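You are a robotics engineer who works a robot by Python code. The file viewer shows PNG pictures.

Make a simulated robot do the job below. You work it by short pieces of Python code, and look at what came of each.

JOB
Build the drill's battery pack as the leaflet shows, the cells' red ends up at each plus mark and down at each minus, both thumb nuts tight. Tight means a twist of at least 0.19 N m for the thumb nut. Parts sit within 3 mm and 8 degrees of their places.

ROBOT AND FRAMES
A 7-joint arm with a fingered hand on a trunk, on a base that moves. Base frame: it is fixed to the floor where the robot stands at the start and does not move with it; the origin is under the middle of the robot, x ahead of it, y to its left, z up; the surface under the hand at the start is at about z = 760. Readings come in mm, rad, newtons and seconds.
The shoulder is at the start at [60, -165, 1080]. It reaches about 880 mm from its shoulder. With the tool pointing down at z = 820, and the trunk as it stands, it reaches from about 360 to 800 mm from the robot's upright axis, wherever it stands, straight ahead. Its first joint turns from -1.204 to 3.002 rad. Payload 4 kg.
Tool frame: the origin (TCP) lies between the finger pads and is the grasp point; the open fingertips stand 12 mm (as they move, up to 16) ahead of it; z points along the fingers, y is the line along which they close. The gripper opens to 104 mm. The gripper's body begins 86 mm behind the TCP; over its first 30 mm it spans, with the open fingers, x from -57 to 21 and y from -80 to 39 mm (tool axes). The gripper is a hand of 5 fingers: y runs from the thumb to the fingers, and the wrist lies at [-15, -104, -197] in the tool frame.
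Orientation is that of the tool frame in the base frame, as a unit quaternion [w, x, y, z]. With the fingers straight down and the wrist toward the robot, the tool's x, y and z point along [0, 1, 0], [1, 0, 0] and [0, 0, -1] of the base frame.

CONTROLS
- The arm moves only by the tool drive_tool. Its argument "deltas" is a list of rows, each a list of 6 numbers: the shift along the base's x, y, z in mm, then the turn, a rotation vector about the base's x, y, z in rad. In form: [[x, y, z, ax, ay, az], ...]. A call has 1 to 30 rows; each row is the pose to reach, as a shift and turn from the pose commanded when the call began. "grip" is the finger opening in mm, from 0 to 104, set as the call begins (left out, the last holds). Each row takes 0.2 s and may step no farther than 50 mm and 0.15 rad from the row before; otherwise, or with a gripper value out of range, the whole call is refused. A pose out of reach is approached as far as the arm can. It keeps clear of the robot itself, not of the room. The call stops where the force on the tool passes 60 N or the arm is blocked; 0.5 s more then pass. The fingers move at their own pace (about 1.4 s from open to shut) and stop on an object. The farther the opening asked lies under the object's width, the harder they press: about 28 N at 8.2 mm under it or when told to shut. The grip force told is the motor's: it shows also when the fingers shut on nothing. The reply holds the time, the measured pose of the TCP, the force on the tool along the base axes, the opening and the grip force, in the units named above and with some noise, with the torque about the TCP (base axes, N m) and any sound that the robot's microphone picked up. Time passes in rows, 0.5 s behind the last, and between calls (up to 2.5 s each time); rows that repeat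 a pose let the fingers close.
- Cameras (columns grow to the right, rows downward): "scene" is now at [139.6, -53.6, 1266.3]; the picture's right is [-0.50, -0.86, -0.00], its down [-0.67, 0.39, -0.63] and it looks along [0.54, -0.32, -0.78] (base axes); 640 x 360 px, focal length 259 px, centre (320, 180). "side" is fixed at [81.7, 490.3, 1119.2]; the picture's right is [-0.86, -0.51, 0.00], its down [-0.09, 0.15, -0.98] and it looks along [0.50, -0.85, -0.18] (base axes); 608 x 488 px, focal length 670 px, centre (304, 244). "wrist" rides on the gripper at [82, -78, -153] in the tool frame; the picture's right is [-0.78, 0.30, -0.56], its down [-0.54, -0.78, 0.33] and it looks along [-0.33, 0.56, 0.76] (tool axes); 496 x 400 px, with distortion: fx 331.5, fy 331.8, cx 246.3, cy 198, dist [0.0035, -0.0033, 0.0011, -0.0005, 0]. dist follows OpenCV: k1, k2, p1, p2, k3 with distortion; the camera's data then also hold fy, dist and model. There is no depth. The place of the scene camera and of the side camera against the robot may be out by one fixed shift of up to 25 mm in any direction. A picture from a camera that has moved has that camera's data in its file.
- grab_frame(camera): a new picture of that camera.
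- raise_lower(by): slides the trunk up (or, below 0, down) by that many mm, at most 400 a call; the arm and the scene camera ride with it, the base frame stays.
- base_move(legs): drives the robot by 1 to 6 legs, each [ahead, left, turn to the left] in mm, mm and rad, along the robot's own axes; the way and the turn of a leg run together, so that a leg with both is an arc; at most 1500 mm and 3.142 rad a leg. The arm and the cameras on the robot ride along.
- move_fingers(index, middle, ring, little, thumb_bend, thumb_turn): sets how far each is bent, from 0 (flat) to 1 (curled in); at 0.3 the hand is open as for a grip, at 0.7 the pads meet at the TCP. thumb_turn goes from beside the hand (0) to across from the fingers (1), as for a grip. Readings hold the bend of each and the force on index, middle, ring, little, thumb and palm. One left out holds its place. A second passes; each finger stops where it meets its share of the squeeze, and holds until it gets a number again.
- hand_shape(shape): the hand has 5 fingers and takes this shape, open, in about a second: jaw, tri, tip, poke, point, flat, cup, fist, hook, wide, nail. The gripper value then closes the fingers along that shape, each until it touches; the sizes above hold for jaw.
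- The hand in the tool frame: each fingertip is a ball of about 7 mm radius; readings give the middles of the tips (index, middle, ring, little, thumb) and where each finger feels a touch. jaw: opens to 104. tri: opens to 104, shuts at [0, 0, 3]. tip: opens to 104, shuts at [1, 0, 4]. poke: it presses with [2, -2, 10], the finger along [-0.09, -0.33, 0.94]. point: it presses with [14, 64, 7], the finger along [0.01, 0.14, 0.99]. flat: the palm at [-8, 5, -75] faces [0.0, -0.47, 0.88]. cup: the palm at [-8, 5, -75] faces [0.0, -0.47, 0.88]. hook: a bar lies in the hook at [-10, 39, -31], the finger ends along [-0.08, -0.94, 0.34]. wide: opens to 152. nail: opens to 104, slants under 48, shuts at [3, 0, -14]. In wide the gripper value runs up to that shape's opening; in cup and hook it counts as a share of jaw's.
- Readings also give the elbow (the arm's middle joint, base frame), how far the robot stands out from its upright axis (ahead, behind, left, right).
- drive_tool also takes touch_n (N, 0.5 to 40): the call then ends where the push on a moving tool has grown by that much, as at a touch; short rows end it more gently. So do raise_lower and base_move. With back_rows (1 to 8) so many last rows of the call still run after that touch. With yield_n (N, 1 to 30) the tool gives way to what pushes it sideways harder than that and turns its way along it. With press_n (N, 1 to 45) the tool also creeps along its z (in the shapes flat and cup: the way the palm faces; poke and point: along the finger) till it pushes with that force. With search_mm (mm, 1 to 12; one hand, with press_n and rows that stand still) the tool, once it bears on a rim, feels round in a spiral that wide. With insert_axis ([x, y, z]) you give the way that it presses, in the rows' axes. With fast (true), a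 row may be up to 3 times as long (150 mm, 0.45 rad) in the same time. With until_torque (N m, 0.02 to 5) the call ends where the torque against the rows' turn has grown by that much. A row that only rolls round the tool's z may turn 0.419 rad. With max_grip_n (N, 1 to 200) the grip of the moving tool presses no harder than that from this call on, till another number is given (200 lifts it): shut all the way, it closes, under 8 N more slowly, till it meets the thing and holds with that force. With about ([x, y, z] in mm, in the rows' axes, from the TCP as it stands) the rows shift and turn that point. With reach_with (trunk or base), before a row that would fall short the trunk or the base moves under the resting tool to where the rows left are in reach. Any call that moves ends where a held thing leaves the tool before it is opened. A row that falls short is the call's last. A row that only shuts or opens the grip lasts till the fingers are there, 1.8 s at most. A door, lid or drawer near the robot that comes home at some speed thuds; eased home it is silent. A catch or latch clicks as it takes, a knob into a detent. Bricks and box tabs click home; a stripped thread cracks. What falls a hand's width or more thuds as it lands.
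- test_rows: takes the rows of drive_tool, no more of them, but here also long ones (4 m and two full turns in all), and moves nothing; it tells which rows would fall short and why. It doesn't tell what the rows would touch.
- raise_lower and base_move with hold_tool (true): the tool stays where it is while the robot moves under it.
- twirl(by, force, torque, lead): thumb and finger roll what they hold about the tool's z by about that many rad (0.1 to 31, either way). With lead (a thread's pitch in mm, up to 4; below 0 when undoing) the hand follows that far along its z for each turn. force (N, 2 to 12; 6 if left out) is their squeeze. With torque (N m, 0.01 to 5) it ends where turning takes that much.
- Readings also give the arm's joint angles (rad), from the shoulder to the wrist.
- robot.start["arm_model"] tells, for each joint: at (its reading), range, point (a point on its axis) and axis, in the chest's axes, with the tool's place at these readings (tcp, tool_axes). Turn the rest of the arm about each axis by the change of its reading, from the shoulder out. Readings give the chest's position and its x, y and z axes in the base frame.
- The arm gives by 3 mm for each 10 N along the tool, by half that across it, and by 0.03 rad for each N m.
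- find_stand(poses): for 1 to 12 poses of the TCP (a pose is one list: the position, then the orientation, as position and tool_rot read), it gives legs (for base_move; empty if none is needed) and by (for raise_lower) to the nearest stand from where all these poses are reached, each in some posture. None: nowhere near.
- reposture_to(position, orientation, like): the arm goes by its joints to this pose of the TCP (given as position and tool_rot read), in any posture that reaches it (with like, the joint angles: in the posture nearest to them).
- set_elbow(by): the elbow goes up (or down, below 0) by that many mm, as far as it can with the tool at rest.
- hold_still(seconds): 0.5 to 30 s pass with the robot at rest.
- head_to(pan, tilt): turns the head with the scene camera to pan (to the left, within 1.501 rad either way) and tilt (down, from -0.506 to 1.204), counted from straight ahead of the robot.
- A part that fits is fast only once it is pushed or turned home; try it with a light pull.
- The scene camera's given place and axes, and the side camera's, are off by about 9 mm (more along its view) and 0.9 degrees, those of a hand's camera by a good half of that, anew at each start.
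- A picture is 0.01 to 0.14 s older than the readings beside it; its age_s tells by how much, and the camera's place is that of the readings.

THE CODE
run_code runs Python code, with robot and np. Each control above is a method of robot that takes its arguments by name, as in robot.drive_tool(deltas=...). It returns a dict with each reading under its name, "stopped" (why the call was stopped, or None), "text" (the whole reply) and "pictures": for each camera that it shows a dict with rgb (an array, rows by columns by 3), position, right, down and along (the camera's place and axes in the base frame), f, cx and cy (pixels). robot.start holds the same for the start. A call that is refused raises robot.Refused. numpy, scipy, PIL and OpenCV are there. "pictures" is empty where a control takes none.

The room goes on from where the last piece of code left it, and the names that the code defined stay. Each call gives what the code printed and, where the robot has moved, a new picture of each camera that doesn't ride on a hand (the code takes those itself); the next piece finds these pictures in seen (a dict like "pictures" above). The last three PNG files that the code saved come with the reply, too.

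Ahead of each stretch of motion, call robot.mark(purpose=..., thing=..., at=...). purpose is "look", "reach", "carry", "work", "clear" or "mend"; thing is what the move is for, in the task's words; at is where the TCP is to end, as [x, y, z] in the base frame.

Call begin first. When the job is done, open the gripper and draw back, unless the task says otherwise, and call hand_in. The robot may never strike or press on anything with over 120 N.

Request:
begin()

```text
The code runs in /workdir/runs/start0.
time: 0.0
position: [511.1, -105.7, 1083.3]
tool_rot: [-0.002, 0.707, 0.707, -0.001]
wrist_force: [0.6, -0.3, -0.2]
moment: [0.01, 0.01, 0.02]
width: 103.6
grip_force: 0.1
shape: jaw
bend: [0.3, 0.3, 0.3, 0.3, 0.3, 0.97]
finger forces: [0.0, 0.0, 0.1, 0.1, 0.0, 0.0]
fingertips: [[5.7, 58.0, 3.0], [-10.9, 58.9, 3.6], [-28.1, 58.9, -0.8], [-42.6, 57.8, -18.3], [0.3, -58.8, 1.8]]
joint angles: [1.628, 0.712, -0.976, 1.958, -1.923, 1.888, -2.086]
elbow: [325.4, -373.6, 1106.5]
trunk travel left (down, up): [-575.0, 335.0]
robot x, y, heading: [-1.9, 1.1, -0.0]
stands out: [588.0, 240.0, 240.0, 454.0]
chest position: [3.1, -2.0, 1081.2]
chest axes: [[1.0, 0.0, -0.0026], [0.0, 1.0, 0.0025], [0.0026, -0.0025, 1.0]]
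head pan, tilt: [-0.529, 0.888]
at 0 s; pictures: scene, side
```

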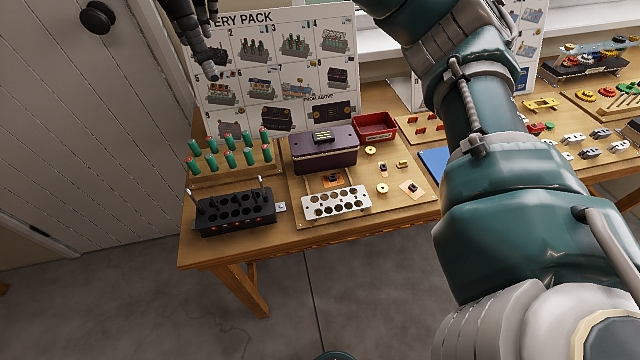

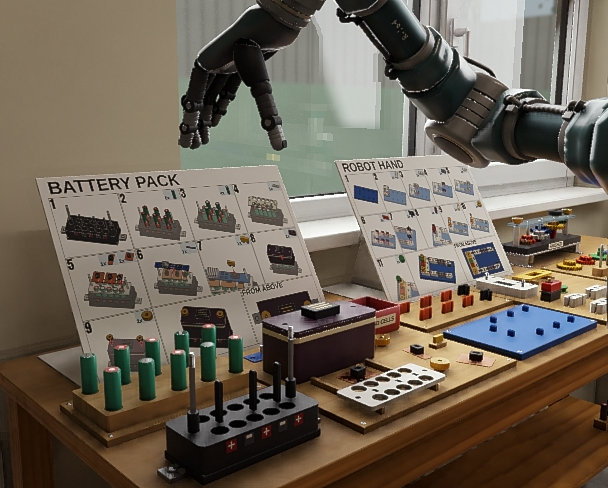

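```python
from PIL import Image
import cv2
print(robot.start.keys())
for k,v in robot.start['pictures'].items():
    print(k,{a:b for a,b in v.items() if a!='rgb'})
print(robot.start['arm_model'])
w=robot.grab_frame(camera='wrist')
print(w['text'])
print({a:b for a,b in w['pictures']['wrist'].items() if a!='rgb'})
def save(rgb,name,box=None,s=3):
    im=Image.fromarray(np.asarray(rgb).astype(np.uint8))
    if box: im=im.crop(box)
    im=im.resize((int(im.width*s),int(im.height*s)),Image.LANCZOS); im.save(name)
save(w['pictures']['wrist']['rgb'],'w.png',s=2.5)
save(robot.start['pictures']['side']['rgb'],'s1.png',(20,150,340,400),4.5)
save(robot.start['pictures']['scene']['rgb'],'s2.png',(170,0,450,260),5)
```

```text
dict_keys(['stopped', 'text', 'time', 'position', 'tool_rot', 'wrist_force', 'moment', 'width', 'grip_force', 'shape', 'bend', 'finger forces', 'fingertips', 'joint angles', 'elbow', 'trunk travel left (down, up)', 'robot x, y, heading', 'stands out', 'chest position', 'chest axes', 'head pan, tilt', 'pictures', 'arm_model'])
scene {'position': array([ 139.6,  -53.6, 1266.3]), 'right': array([-5.047e-01, -8.633e-01, -8.000e-04]), 'down': array([-0.6713,  0.393 , -0.6284]), 'along': array([ 0.5429, -0.3166, -0.7779]), 'f': 258.9, 'cx': 320.0, 'cy': 180.0, 'age_s': 0.027}
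wrist {'position': array([ 435.4,  -24.1, 1237. ]), 'right': array([ 0.2954, -0.7768,  0.5563]), 'down': array([-0.7773, -0.534 , -0.3329]), 'along': array([ 0.5555, -0.3341, -0.7614]), 'f': 331.5, 'cx': 246.3, 'cy': 198.0, 'fy': 331.8, 'dist': array([ 0.0035, -0.0033,  0.0011, -0.0005,  0.    ]), 'model': 'radial', 'age_s': 0.032}
side {'position': array([  81.7,  490.3, 1119.2]), 'right': array([-0.8597, -0.5108,  0.    ]), 'down': array([-0.092 ,  0.1548, -0.9837]), 'along': array([ 0.5024, -0.8457, -0.1801]), 'f': 670.4, 'cx': 304.0, 'cy': 244.0, 'age_s': 0.104}
{'at': [1.62857, 0.71279, -0.97634, 1.95913, -1.92283, 1.88845, -2.08549], 'range': [[-1.15192, 2.96706], [-0.40143, 2.56563], [-2.56563, 2.56563], [0.03491, 2.51327], [-2.86234, 2.86234], [-2.00713, 2.00713], [-3.00197, 3.00197]], 'point': [[57.2, -92.4, 0.3], [57.2, -162.4, 0.5], [134.3, -229.0, 5.3], [324.1, -372.1, 28.3], [360.7, -294.5, 87.8], [400.6, -114.2, 202.7], [433.9, -114.3, 158.9]], 'axis': [[0.0, -1.0, 0.0025], [0.0603, -0.0024, -0.9982], [0.7552, -0.6538, 0.0472], [-0.4155, -0.4218, 0.8059], [0.1833, 0.829, 0.5284], [-0.693, 0.4902, -0.5287], [0.6051, -0.0031, -0.7961]], 'slides': [False, False, False, False, False, False, False], 'tcp': [505.9, -99.9, 5.9], 'tool_axes': [[0.0, 1.0, -0.0039], [1.0, 0.0, 0.0042], [0.0042, -0.0039, -1.0]]}
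taken
{'position': array([ 435.4,  -24.1, 1237. ]), 'right': array([ 0.2954, -0.7768,  0.5563]), 'down': array([-0.7773, -0.534 , -0.3329]), 'along': array([ 0.5555, -0.3341, -0.7614]), 'f': 331.5, 'cx': 246.3, 'cy': 198.0, 'fy': 331.8, 'dist': array([ 0.0035, -0.0033,  0.0011, -0.0005,  0.    ]), 'model': 'radial', 'age_s': 0.032}
at 0 s; pictures: w.png, s1.png, s2.png
```

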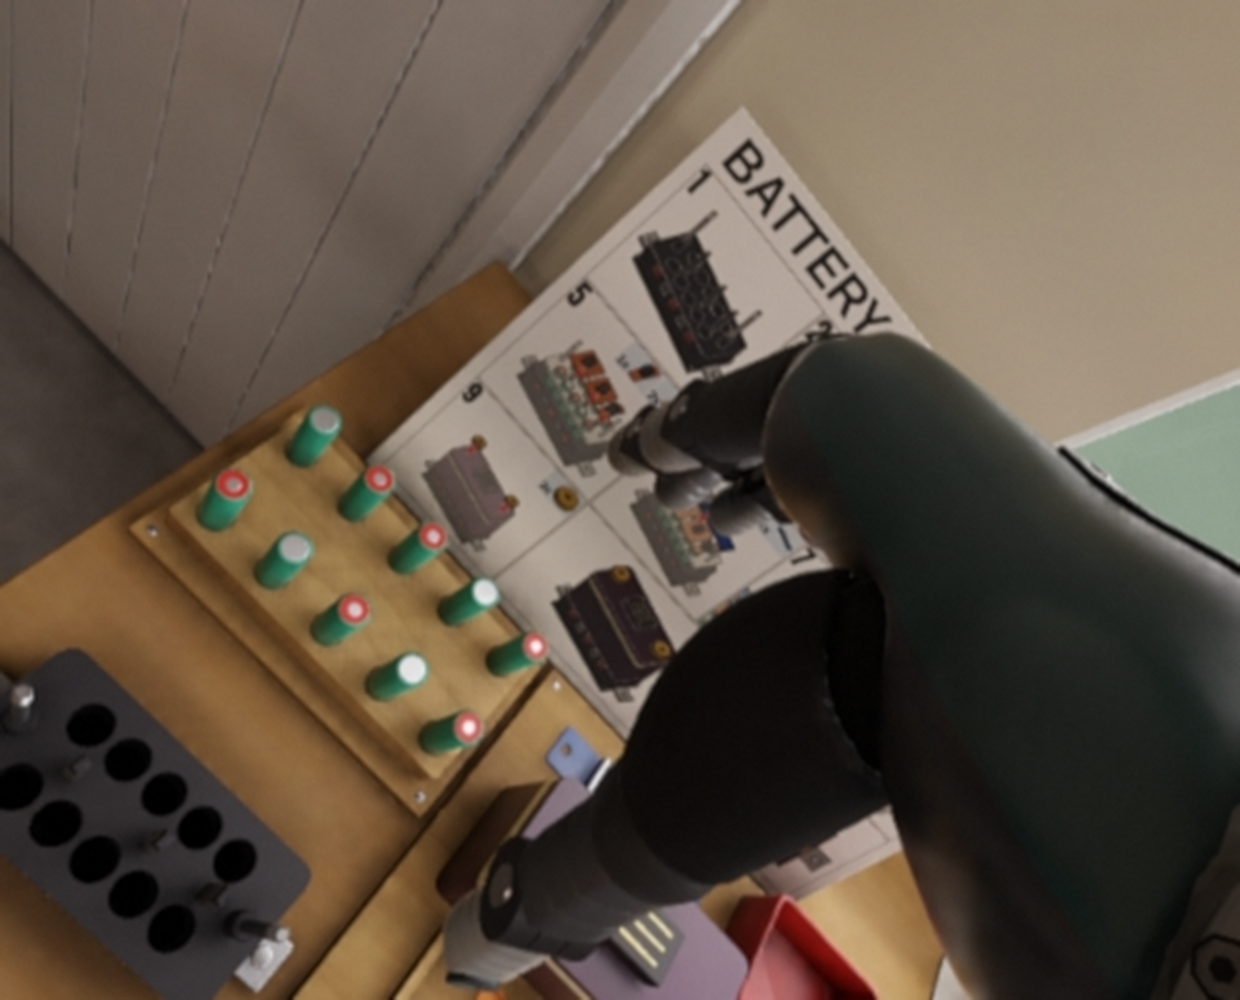

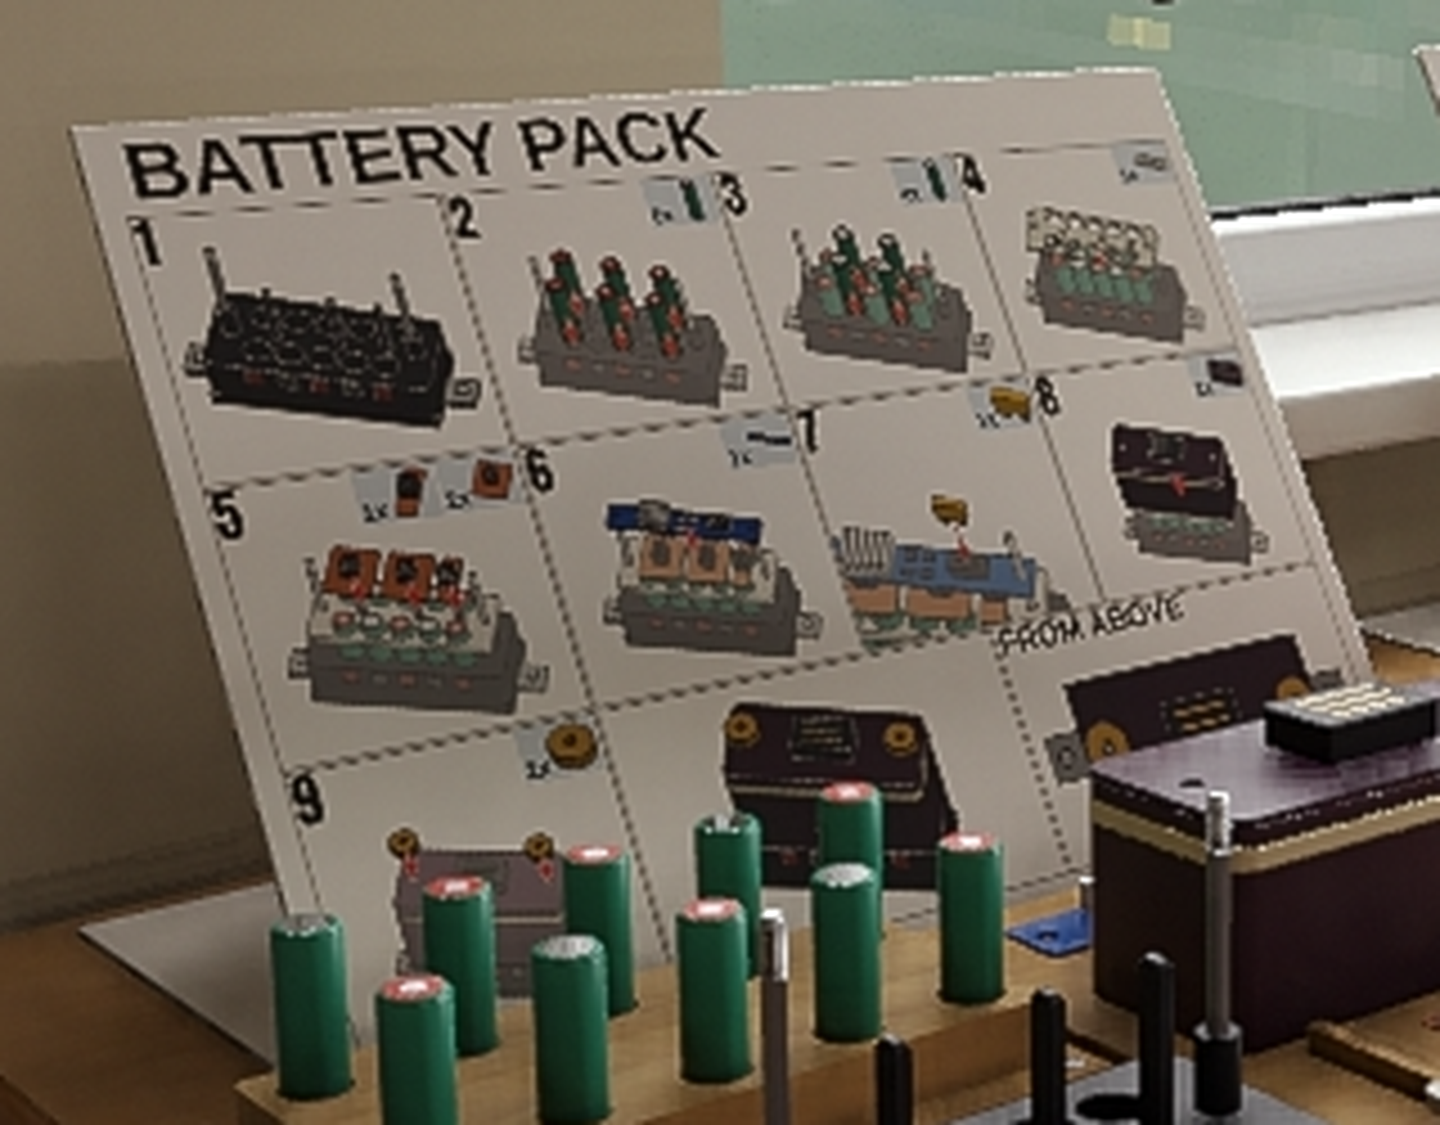

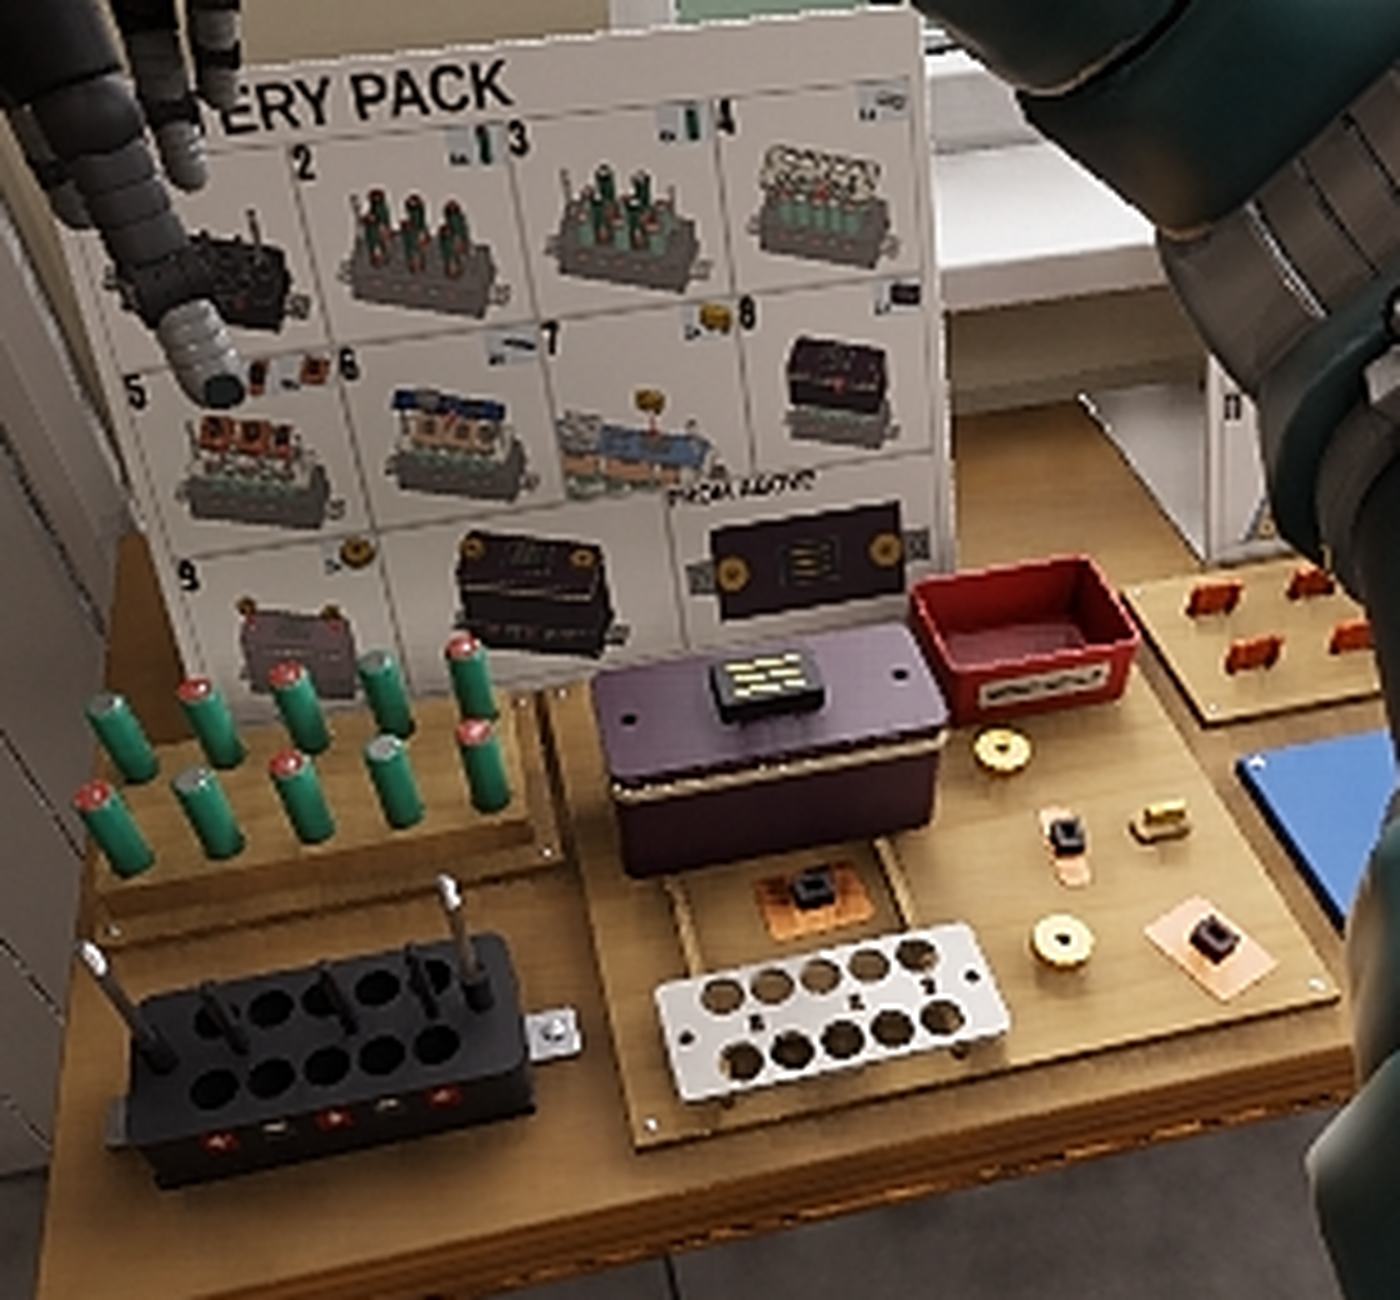

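```python
def avg(cam,n=8):
    fr=[robot.grab_frame(camera=cam)['pictures'][cam] for i in range(n)]
    p=dict(fr[-1]); p['rgb']=np.mean([f['rgb'].astype(float) for f in fr],0)
    for k in ['position','right','down','along']:
        p[k]=np.mean([f[k] for f in fr],0)
    return p
def save(rgb,name,box=None,s=3,g=1.0):
    a=np.clip(np.asarray(rgb,float),0,255)
    a=255*(a/255)**g
    if box: a=a[box[1]:box[3],box[0]:box[2]]
    a=cv2.resize(a.astype(np.float32),None,fx=s,fy=s,interpolation=cv2.INTER_CUBIC)
    Image.fromarray(np.clip(a,0,255).astype(np.uint8)).save(name)
S0=avg('side');C0=avg('scene');W0=avg('wrist')
save(S0['rgb'],'s1.png',(50,310,340,488),5,0.7)
save(S0['rgb'],'s2.png',(250,270,530,440),5,0.7)
save(S0['rgb'],'s3.png',(70,230,270,320),7,0.8)
print(robot.grab_frame(camera='side'))
```

```text
{'stopped': None, 'text': 'taken', 'taken': '', 'pictures': {'side': {'position': array([  81.7,  490.3, 1119.2]), 'right': array([-0.8597, -0.5108,  0.    ]), 'down': array([-0.092 ,  0.1548, -0.9837]), 'along': array([ 0.5024, -0.8457, -0.1801]), 'f': 670.4, 'cx': 304.0, 'cy': 244.0, 'age_s': 0.104, 'rgb': array([[[133, 118,  96],
        [133, 117,  96],
        [134, 117,  96],
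        ...,
        [142, 131, 108],
        [144, 133, 110],
        [148, 137, 114]],

       [[134, 119,  96],
        [134, 118,  96],
        [134, 118,  96],
        ...,
        [144, 133, 110],
        [146, 135, 112],
        [148, 138, 114]],

       [[133, 117,  94],
        [132, 116,  93],
        [134, 118,  95],
        ...,
        [144, 133, 110],
        [147, 136, 113],
        [148, 138, 115]],

       ...,

       [[ 51,  41,  33],
        [ 45,  35,  27],
        [ 46,  36,  29],
        ...,
        [ 74,  67,  62],
        [ 71,  64,  59],
        [ 70,  63,  58]],

       [[ 50,  41,  32],
        [ 44,  35,  27],
        [ 46,  37,  29],
        ...,
        [ 78,  72,  66],
        [ 74,  67,  62],
        [ 70,  63,  58]],

       [[ 51,  43,  34],
        [ 48,  40,  31],
        [ 46,  38,  29],
        ...,
        [ 80,  74,  67],
        [ 79,  72,  66],
        [ 77,  71,  65]]], shape=(488, 608, 3), dtype=uint8)}}}
at 0 s; pictures: s1.png, s2.png, s3.png
```

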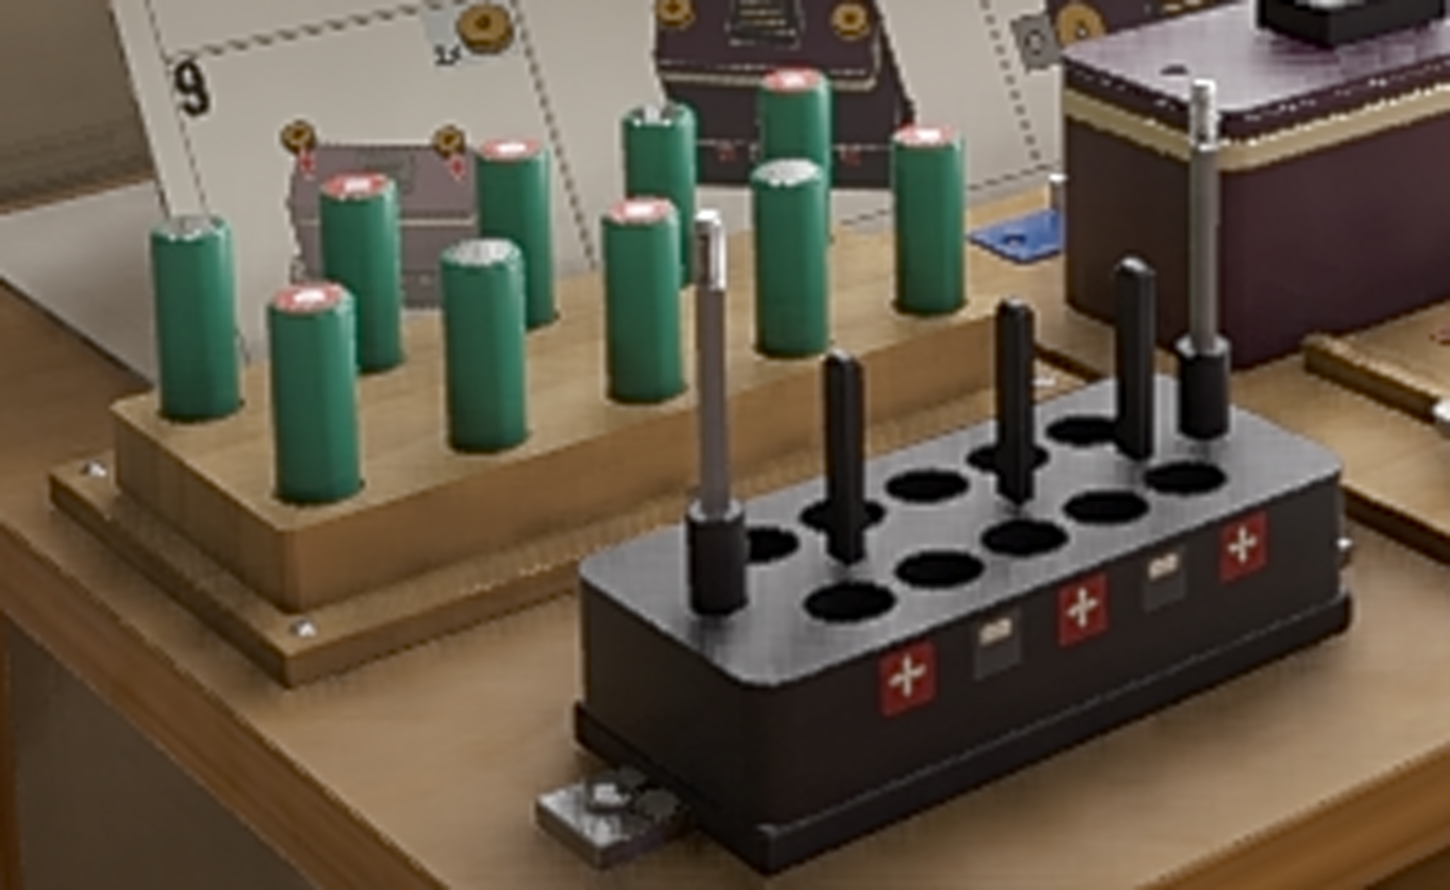

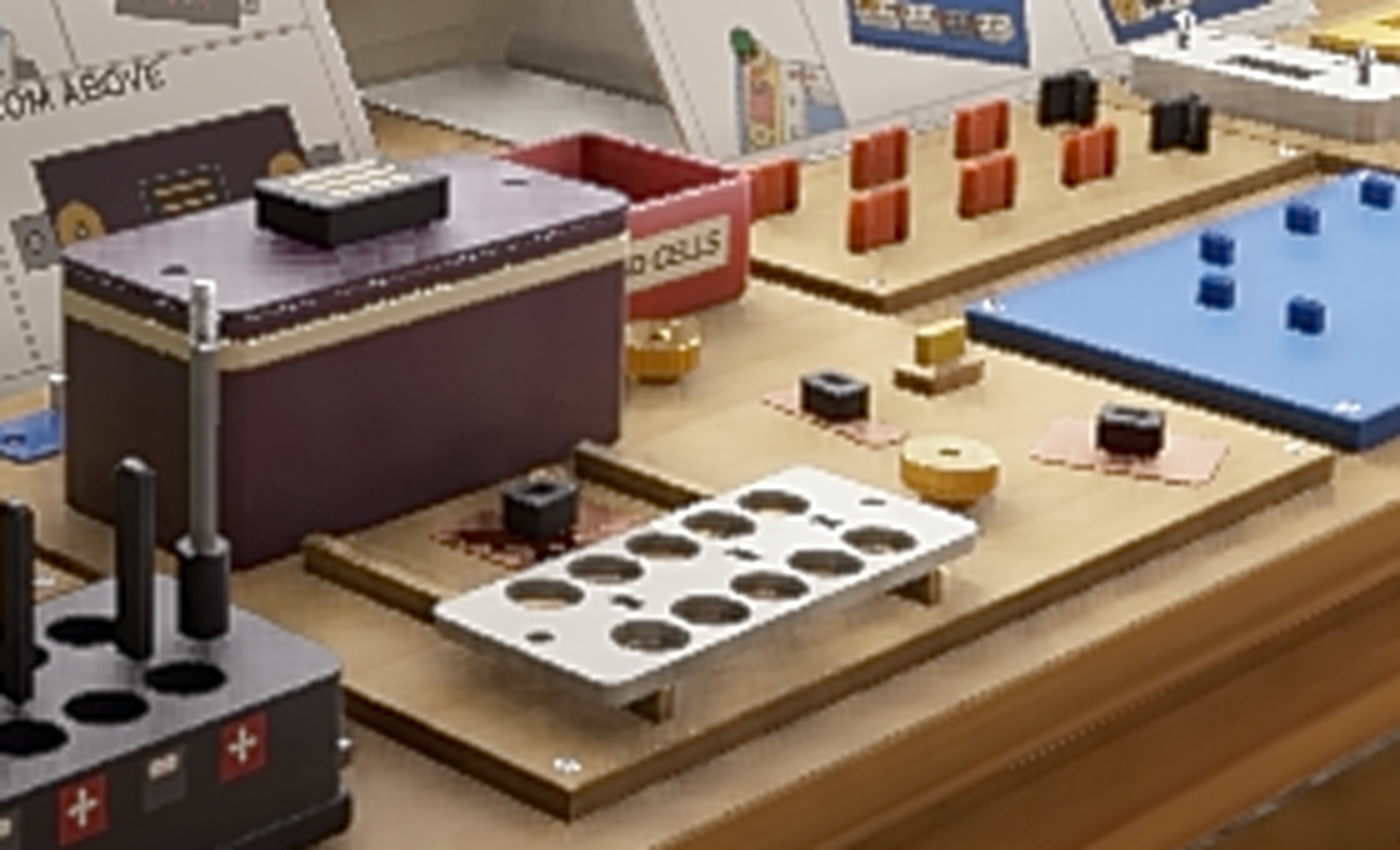

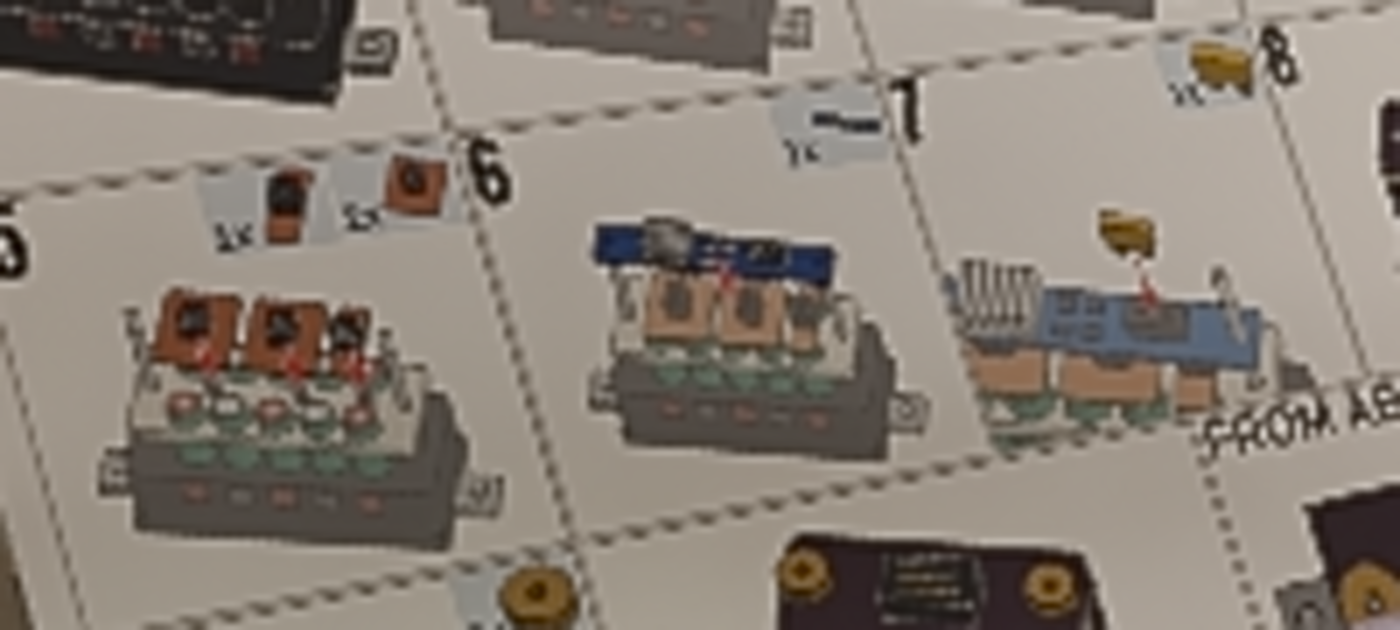

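```python
from scipy.spatial.transform import Rotation as Rot
from scipy.optimize import least_squares
np.set_printoptions(precision=2,suppress=True,linewidth=150)
def camR(p):
    M=np.array([p['right'],p['down'],p['along']]).T
    u,s,vt=np.linalg.svd(M); return u@vt
def proj(p,X):
    X=np.atleast_2d(X); q=(X-p['position'])@camR(p)
    x=q[:,0]/q[:,2]; y=q[:,1]/q[:,2]
    if 'dist' in p:
        k1,k2,p1,p2,k3=p['dist']; r2=x*x+y*y; f=1+k1*r2+k2*r2*r2
        x,y=x*f+2*p1*x*y+p2*(r2+2*x*x), y*f+p1*(r2+2*y*y)+2*p2*x*y
    return np.c_[p['f']*x+p['cx'],p.get('fy',p['f'])*y+p['cy']]
def ray(p,uv):
    x=(uv[0]-p['cx'])/p['f']; y=(uv[1]-p['cy'])/p.get('fy',p['f'])
    if 'dist' in p:
        x0,y0=x,y
        k1,k2,p1,p2,k3=p['dist']
        for i in range(5):
            r2=x*x+y*y; f=1+k1*r2+k2*r2*r2
            x,y=(x0-2*p1*x*y-p2*(r2+2*x*x))/f,(y0-p1*(r2+2*y*y)-2*p2*x*y)/f
    d=camR(p)@np.array([x,y,1]); return d/np.linalg.norm(d)
def onz(p,uv,z):
    d=ray(p,uv); return p['position']+d*(z-p['position'][2])/d[2]
def tri(obs):
    A=np.zeros((3,3));b=np.zeros(3)
    for p,uv in obs:
        d=ray(p,uv);M=np.eye(3)-np.outer(d,d);A+=M;b+=M@p['position']
    X=np.linalg.solve(A,b)
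    return X,[float(np.linalg.norm(proj(p,X)[0]-uv)) for p,uv in obs]
def un(pts,o,s): return (np.array(pts,float)+0.5)/s-0.5+np.array(o)
cw=un([(323,420),(379,480),(432,537),(485,593),(534,646),(233,485),(295,548),(354,609),(412,668),(468,727)],(0,0),2.5)
cc=un([(105,703),(194,690),(286,673),(376,661),(463,646),(92,796),(192,778),(288,761),(384,746),(476,730)],(170,0),5)
cs=un([(190,226),(358,184),(510,148),(658,112),(793,78),(310,297),(481,252),(641,209),(789,171),(927,134)],(50,310),5)
for i in range(10):
    print(i,*tri([(W0,cw[i]),(C0,cc[i]),(S0,cs[i])]),tri([(W0,cw[i]),(C0,cc[i])])[0],tri([(W0,cw[i]),(S0,cs[i])])[0])
save(W0['rgb'],'w1.png',(0,240,160,400),8,0.6)
save(C0['rgb'],'s1.png',(180,160,300,250),11,0.6)
save(C0['rgb'],'s2.png',(285,105,445,235),9,0.9)
```

```text
0 [664.47 -21.27 856.63] [11.946703155740964, 4.325355849250669, 8.628839812665069] [625.76 -26.01 898.13] [663.08 -21.53 850.78]
1 [650.38 -59.23 858.78] [11.451782511527483, 4.193903093455384, 8.131504231247138] [615.   -60.03 898.26] [649.49 -60.36 852.55]
2 [638.3  -97.69 859.7 ] [10.957683488860999, 4.392635653314857, 8.02161318470618] [604.86 -94.89 898.51] [636.57 -97.89 853.7 ]
3 [ 625.08 -136.05  860.74] [9.92075501172614, 4.062368128315951, 7.3561792190655675] [ 596.35 -130.48  895.26] [ 623.22 -136.05  855.36]
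4 [ 612.36 -173.31  862.25] [9.151112770884547, 4.236037860639371, 6.861620952068362] [ 587.07 -165.48  893.91] [ 609.7  -172.    857.54]
5 [609.14  -4.07 856.49] [12.32947945465634, 4.20508000828899, 8.36922587435743] [580.99  -9.86 891.99] [608.17  -5.29 850.49]
6 [596.79 -43.05 857.6 ] [11.399738285675596, 4.095595736634213, 7.937598781376141] [570.72 -45.34 892.06] [595.37 -43.83 851.82]
7 [583.87 -81.2  859.27] [10.487063565962405, 4.084332301336962, 7.391260287040315] [560.4  -80.32 891.93] [582.06 -81.58 853.7 ]
8 [ 571.63 -119.65  859.66] [9.526454282890663, 3.9247348927086776, 6.845280279787215] [ 551.19 -116.21  889.33] [ 569.45 -119.33  854.77]
9 [ 558.83 -157.45  860.99] [9.177402595046468, 4.064682567091614, 6.6496763008113176] [ 540.34 -151.76  889.16] [ 556.29 -156.6   856.33]
at 0 s; pictures: w1.png, s1.png, s2.png
```

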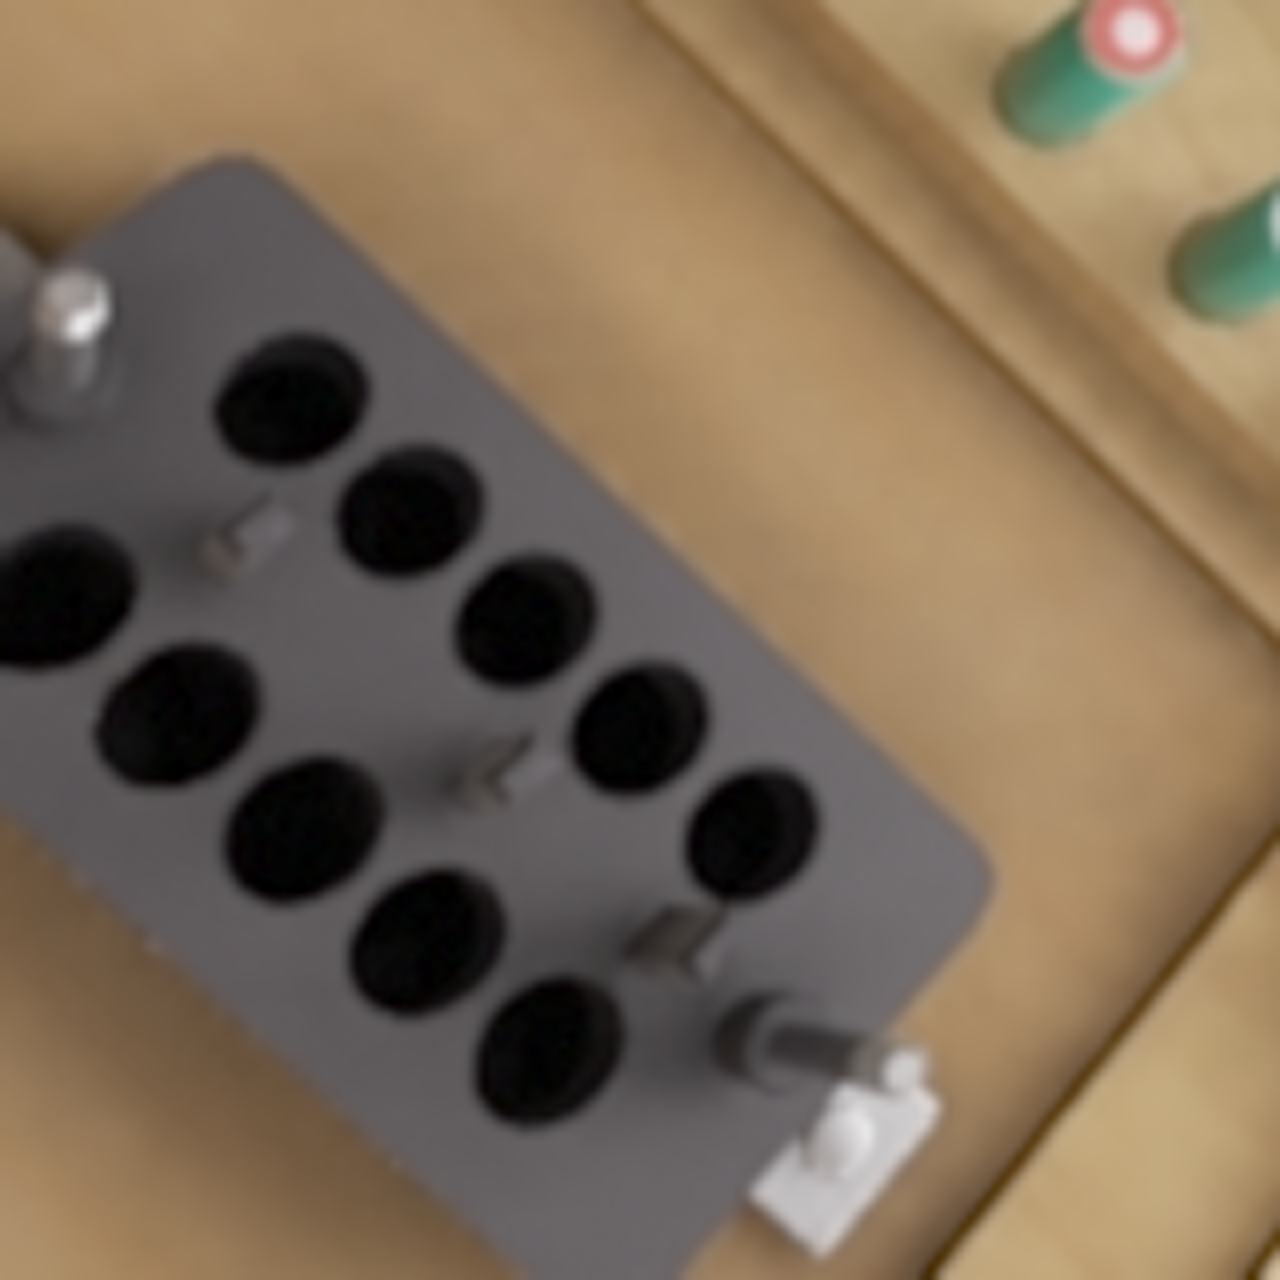

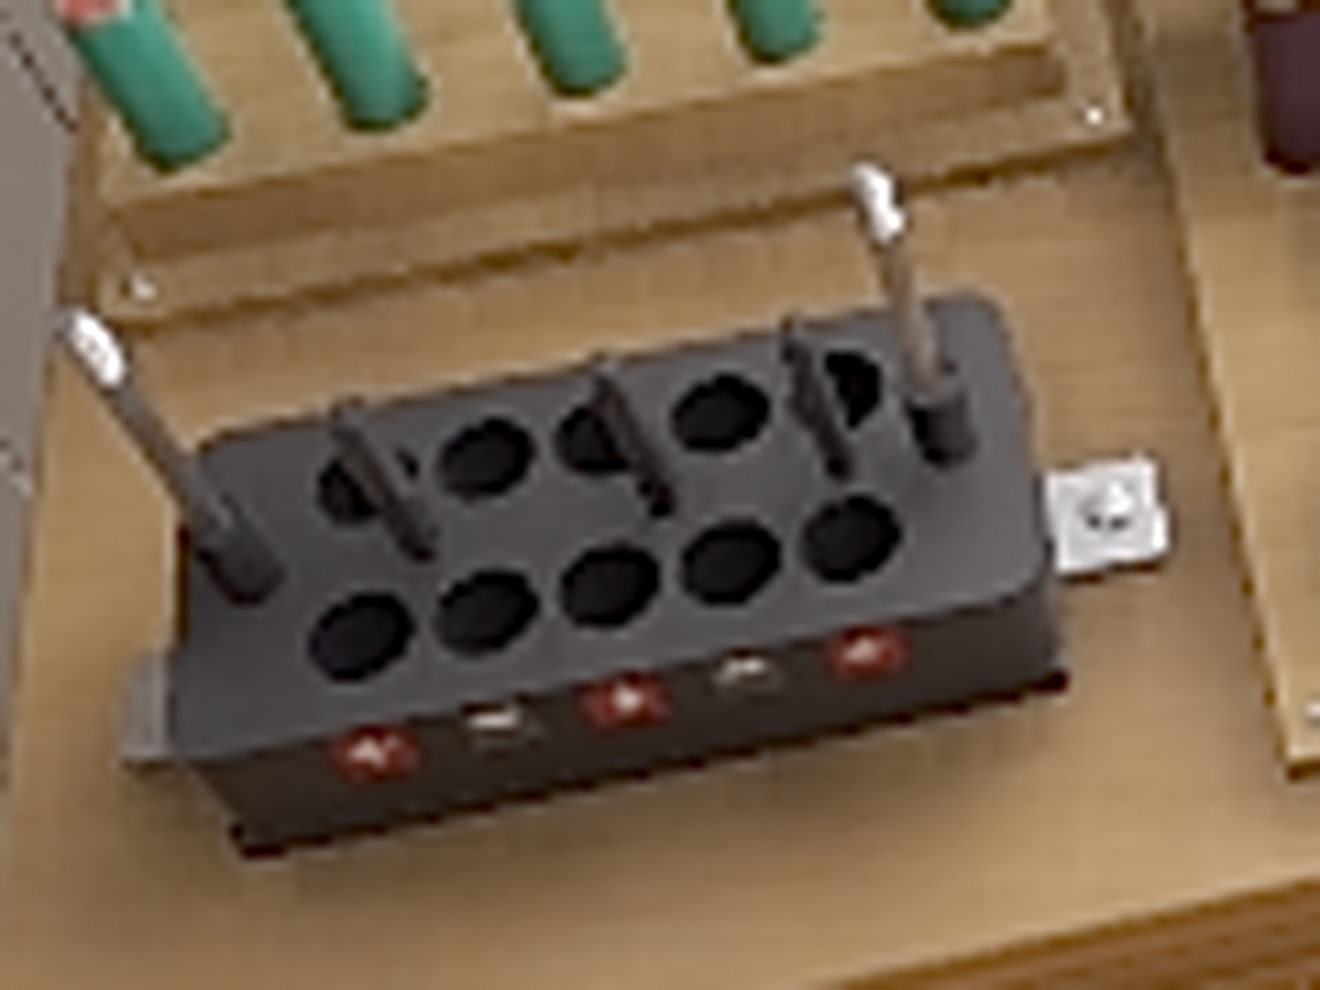

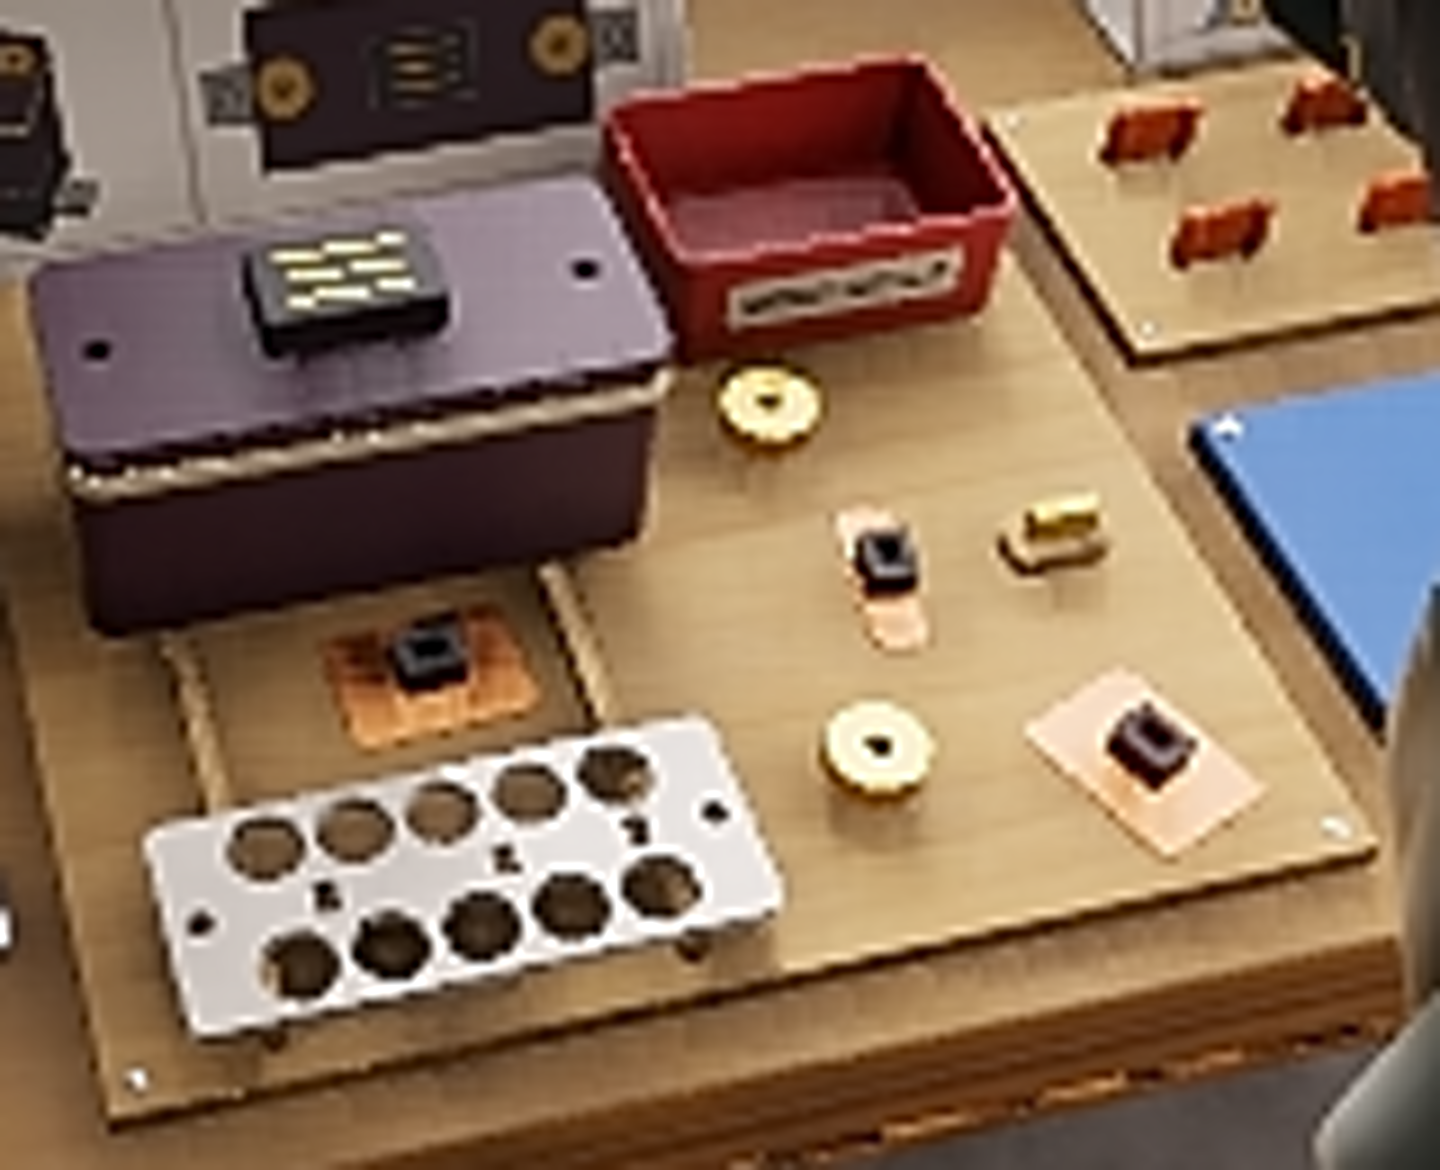

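```python
def q2R(q): return Rot.from_quat([q[1],q[2],q[3],q[0]]).as_matrix()
st=robot.start
P0=np.array(st['position']);R0=q2R(st['tool_rot'])
print(R0.T@(W0['position']-P0), R0.T@camR(W0))
hw=un([(291,399),(410,510),(525,621),(639,728),(751,834),(50,597),(177,714),(303,830),(427,942),(549,1053),(72,297),(903,1068),(842,1138)],(0,240),8)
hc=un([(366,482),(484,458),(603,435),(720,411),(835,388),(361,636),(486,611),(609,585),(730,561),(850,537),(82,322),(872,178),(1108,500)],(180,160),11)
hs=un([(755,544),(842,515),(926,485),(1007,457),(1087,430),(848,602),(939,568),(1024,537),(1106,507),(1185,478),(708,214),(1203,84)],(50,310),5)
OBS=[]  # (view, name, uv, sigma)
VIEWS={'W0':('wrist',W0),'C0':('scene',C0),'S0':('side',S0)}
for i in range(10):
    OBS+=[('W0',f'c{i}',cw[i],.4),('C0',f'c{i}',cc[i],.4),('S0',f'c{i}',cs[i],.4)]
    OBS+=[('W0',f'h{i}',hw[i],.3),('C0',f'h{i}',hc[i],.4),('S0',f'h{i}',hs[i],.4)]
for i,n in [(10,'studL'),(11,'studR')]:
    OBS+=[('W0',n,hw[i],.6),('C0',n,hc[i],.6),('S0',n,hs[i],.5)]
OBS+=[('W0','scrR',hw[12],.6),('C0','scrR',hc[12],.6)]
OBS+=[('W0','rFL',un((153,531),(0,0),2.5),.5),('W0','rFR',un((419,797),(0,0),2.5),.5),
 ('C0','rFL',un((141,289),(180,160),11),.5),('C0','rFR',un((1094,114),(180,160),11),.5),
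 ('S0','rFL',un((303,628),(50,310),5),.5),('S0','rFR',un((1043,381),(50,310),5),.5)]
c9=lambda p:un(p,(285,105),9); s5=lambda p:un(p,(250,270),5)
pairs={'pFL':((137,1079),(567,766)),'pFR':((1338,827),(1297,449)),'nutA':((878,745),(951,453)),'nutB':((769,401),(662,331)),
'covL':((97,349),(174,270)),'covR':((585,269),(516,182)),'spL':((201,923),(539,637)),'spR':((714,811),(873,502)),
'sp0':((266,848),(545,592)),'sp4':((614,773),(775,502)),'sp5':((301,965),(650,634)),'sp9':((661,885),(881,540)),
'busA':((428,648),(541,487)),'busB':((1153,735),(1131,414)),'busN':((888,553),(835,380)),'fuse':((1063,507),(940,327)),
'bluS':((1229,427),(993,306)),'rhS':((1148,329),(877,281))}
for n,(a,b) in pairs.items(): OBS+=[('C0',n,c9(a),.5),('S0',n,s5(b),.5)]
def corr(kind,p,d):
    # d: shift (camera axes, mm), rotvec (camera axes)
    q=dict(p); R=camR(p); q['position']=p['position']+R@d[:3]
    R2=R@Rot.from_rotvec(d[3:6]).as_matrix(); q['right'],q['down'],q['along']=R2.T
    return q
def kitpts(g):
    out={}
    x,y,z,a,pu,pv,su,sz=g[:8]
    u=np.array([np.sin(a),-np.cos(a),0]);v=np.array([np.cos(a),np.sin(a),0]);o=np.array([x,y,z])
    for i in range(10): out[f'h{i}']=o+u*pu*(i%5-2)+v*pv*(.5 if i<5 else -.5)
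    out['studL']=o-u*su+[0,0,sz];out['studR']=o+u*su+[0,0,sz]
    x,y,z,a,pu,pv=g[8:14]
    u=np.array([np.sin(a),-np.cos(a),0]);v=np.array([np.cos(a),np.sin(a),0]);o=np.array([x,y,z])
    for i in range(10): out[f'c{i}']=o+u*pu*(i%5-2)+v*pv*(.5 if i<5 else -.5)
    return out
G=np.array([480,-50,820,-.33,23,36,70,90, 610,-90,857,-.33,40,57.])
CAL={k:np.zeros(6) for k in['wrist','scene','side']}
PTS={}
def bundle(verbose=True):
    global G
    kp=kitpts(G); free=sorted({o[1] for o in OBS if o[1] not in kp})
    for n in free:
        if n not in PTS: PTS[n]=tri([(corr(VIEWS[v][0],VIEWS[v][1],CAL[VIEWS[v][0]]),uv) for v,m,uv,s in OBS if m==n])[0]
    x0=np.r_[CAL['wrist'],CAL['scene'],CAL['side'],G,np.ravel([PTS[n] for n in free])]
    def res(x):
        cal={'wrist':x[:6],'scene':x[6:12],'side':x[12:18]}
        pts=kitpts(x[18:32]); pts.update({n:x[32+3*i:35+3*i] for i,n in enumerate(free)})
        vs={k:corr(c,p,cal[c]) for k,(c,p) in VIEWS.items()}
        r=[(proj(vs[v],pts[n])[0]-uv)/s for v,n,uv,s in OBS]
        pr=np.r_[x[:3]/4,x[3:6]/.006,x[6:9]/14,x[9:12]/.011,x[12:15]/14,x[15:18]/.011]
        return np.r_[np.ravel(r),pr]
    s=least_squares(res,x0,loss='soft_l1',f_scale=2,x_scale='jac');x=s.x
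    CAL.update(wrist=x[:6],scene=x[6:12],side=x[12:18]);G=x[18:32]
    PTS.update(kitpts(G));PTS.update({n:x[32+3*i:35+3*i] for i,n in enumerate(free)})
    r=res(x)
    if verbose:
        print('rms',np.sqrt(np.mean(r**2)));print({k:np.r_[v[:3],np.degrees(v[3:])] for k,v in CAL.items()});print(G,np.degrees(G[[3,11]]))
        for n in free: print(n,PTS[n])
        for i,o in enumerate(OBS):
            if np.linalg.norm(r[2*i:2*i+2])>3: print('out',o,r[2*i:2*i+2])
bundle()
```

```text
[  81.82  -76.35 -153.26] [[-0.78 -0.53 -0.34]
 [ 0.29 -0.78  0.56]
 [-0.56  0.34  0.76]]
rms 0.39598104063702844
{'wrist': array([ 0.37, -2.06, -1.75,  0.36,  0.15,  0.01]), 'scene': array([11.21, 12.48, 11.53, -0.91,  0.04,  0.51]), 'side': array([ 5.91, 10.43,  8.94, -0.44,  0.3 , -0.36])}
[465.99 -55.3  802.    -0.3   21.88  33.78  63.14  80.13 613.73 -97.83 835.22  -0.3   41.63  59.12] [-17.45 -17.27]
bluS [ 398.55 -516.39  773.44]
busA [ 440.5  -274.78  784.06]
busB [ 324.95 -415.18  782.74]
busN [ 405.83 -396.82  783.26]
covL [ 525.67 -228.91  841.61]
covR [ 486.65 -350.04  841.69]
fuse [ 390.95 -442.98  788.75]
nutA [ 356.14 -353.14  785.03]
nutB [ 462.75 -401.54  786.86]
pFL [ 375.68 -155.34  770.99]
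pFR [ 285.04 -443.16  771.29]
rFL [594.18  11.22 770.3 ]
rFR [ 533.95 -181.01  770.8 ]
rhS [ 440.89 -526.05  771.96]
scrR [ 439.73 -140.96  771.2 ]
sp0 [ 406.88 -207.73  786.44]
sp4 [ 381.96 -291.68  786.35]
sp5 [ 375.12 -198.5   786.32]
sp9 [ 349.85 -282.61  785.91]
spL [ 397.01 -184.37  785.88]
spR [ 360.69 -306.09  785.87]
at 0 s; pictures: none, as the robot has not moved
```

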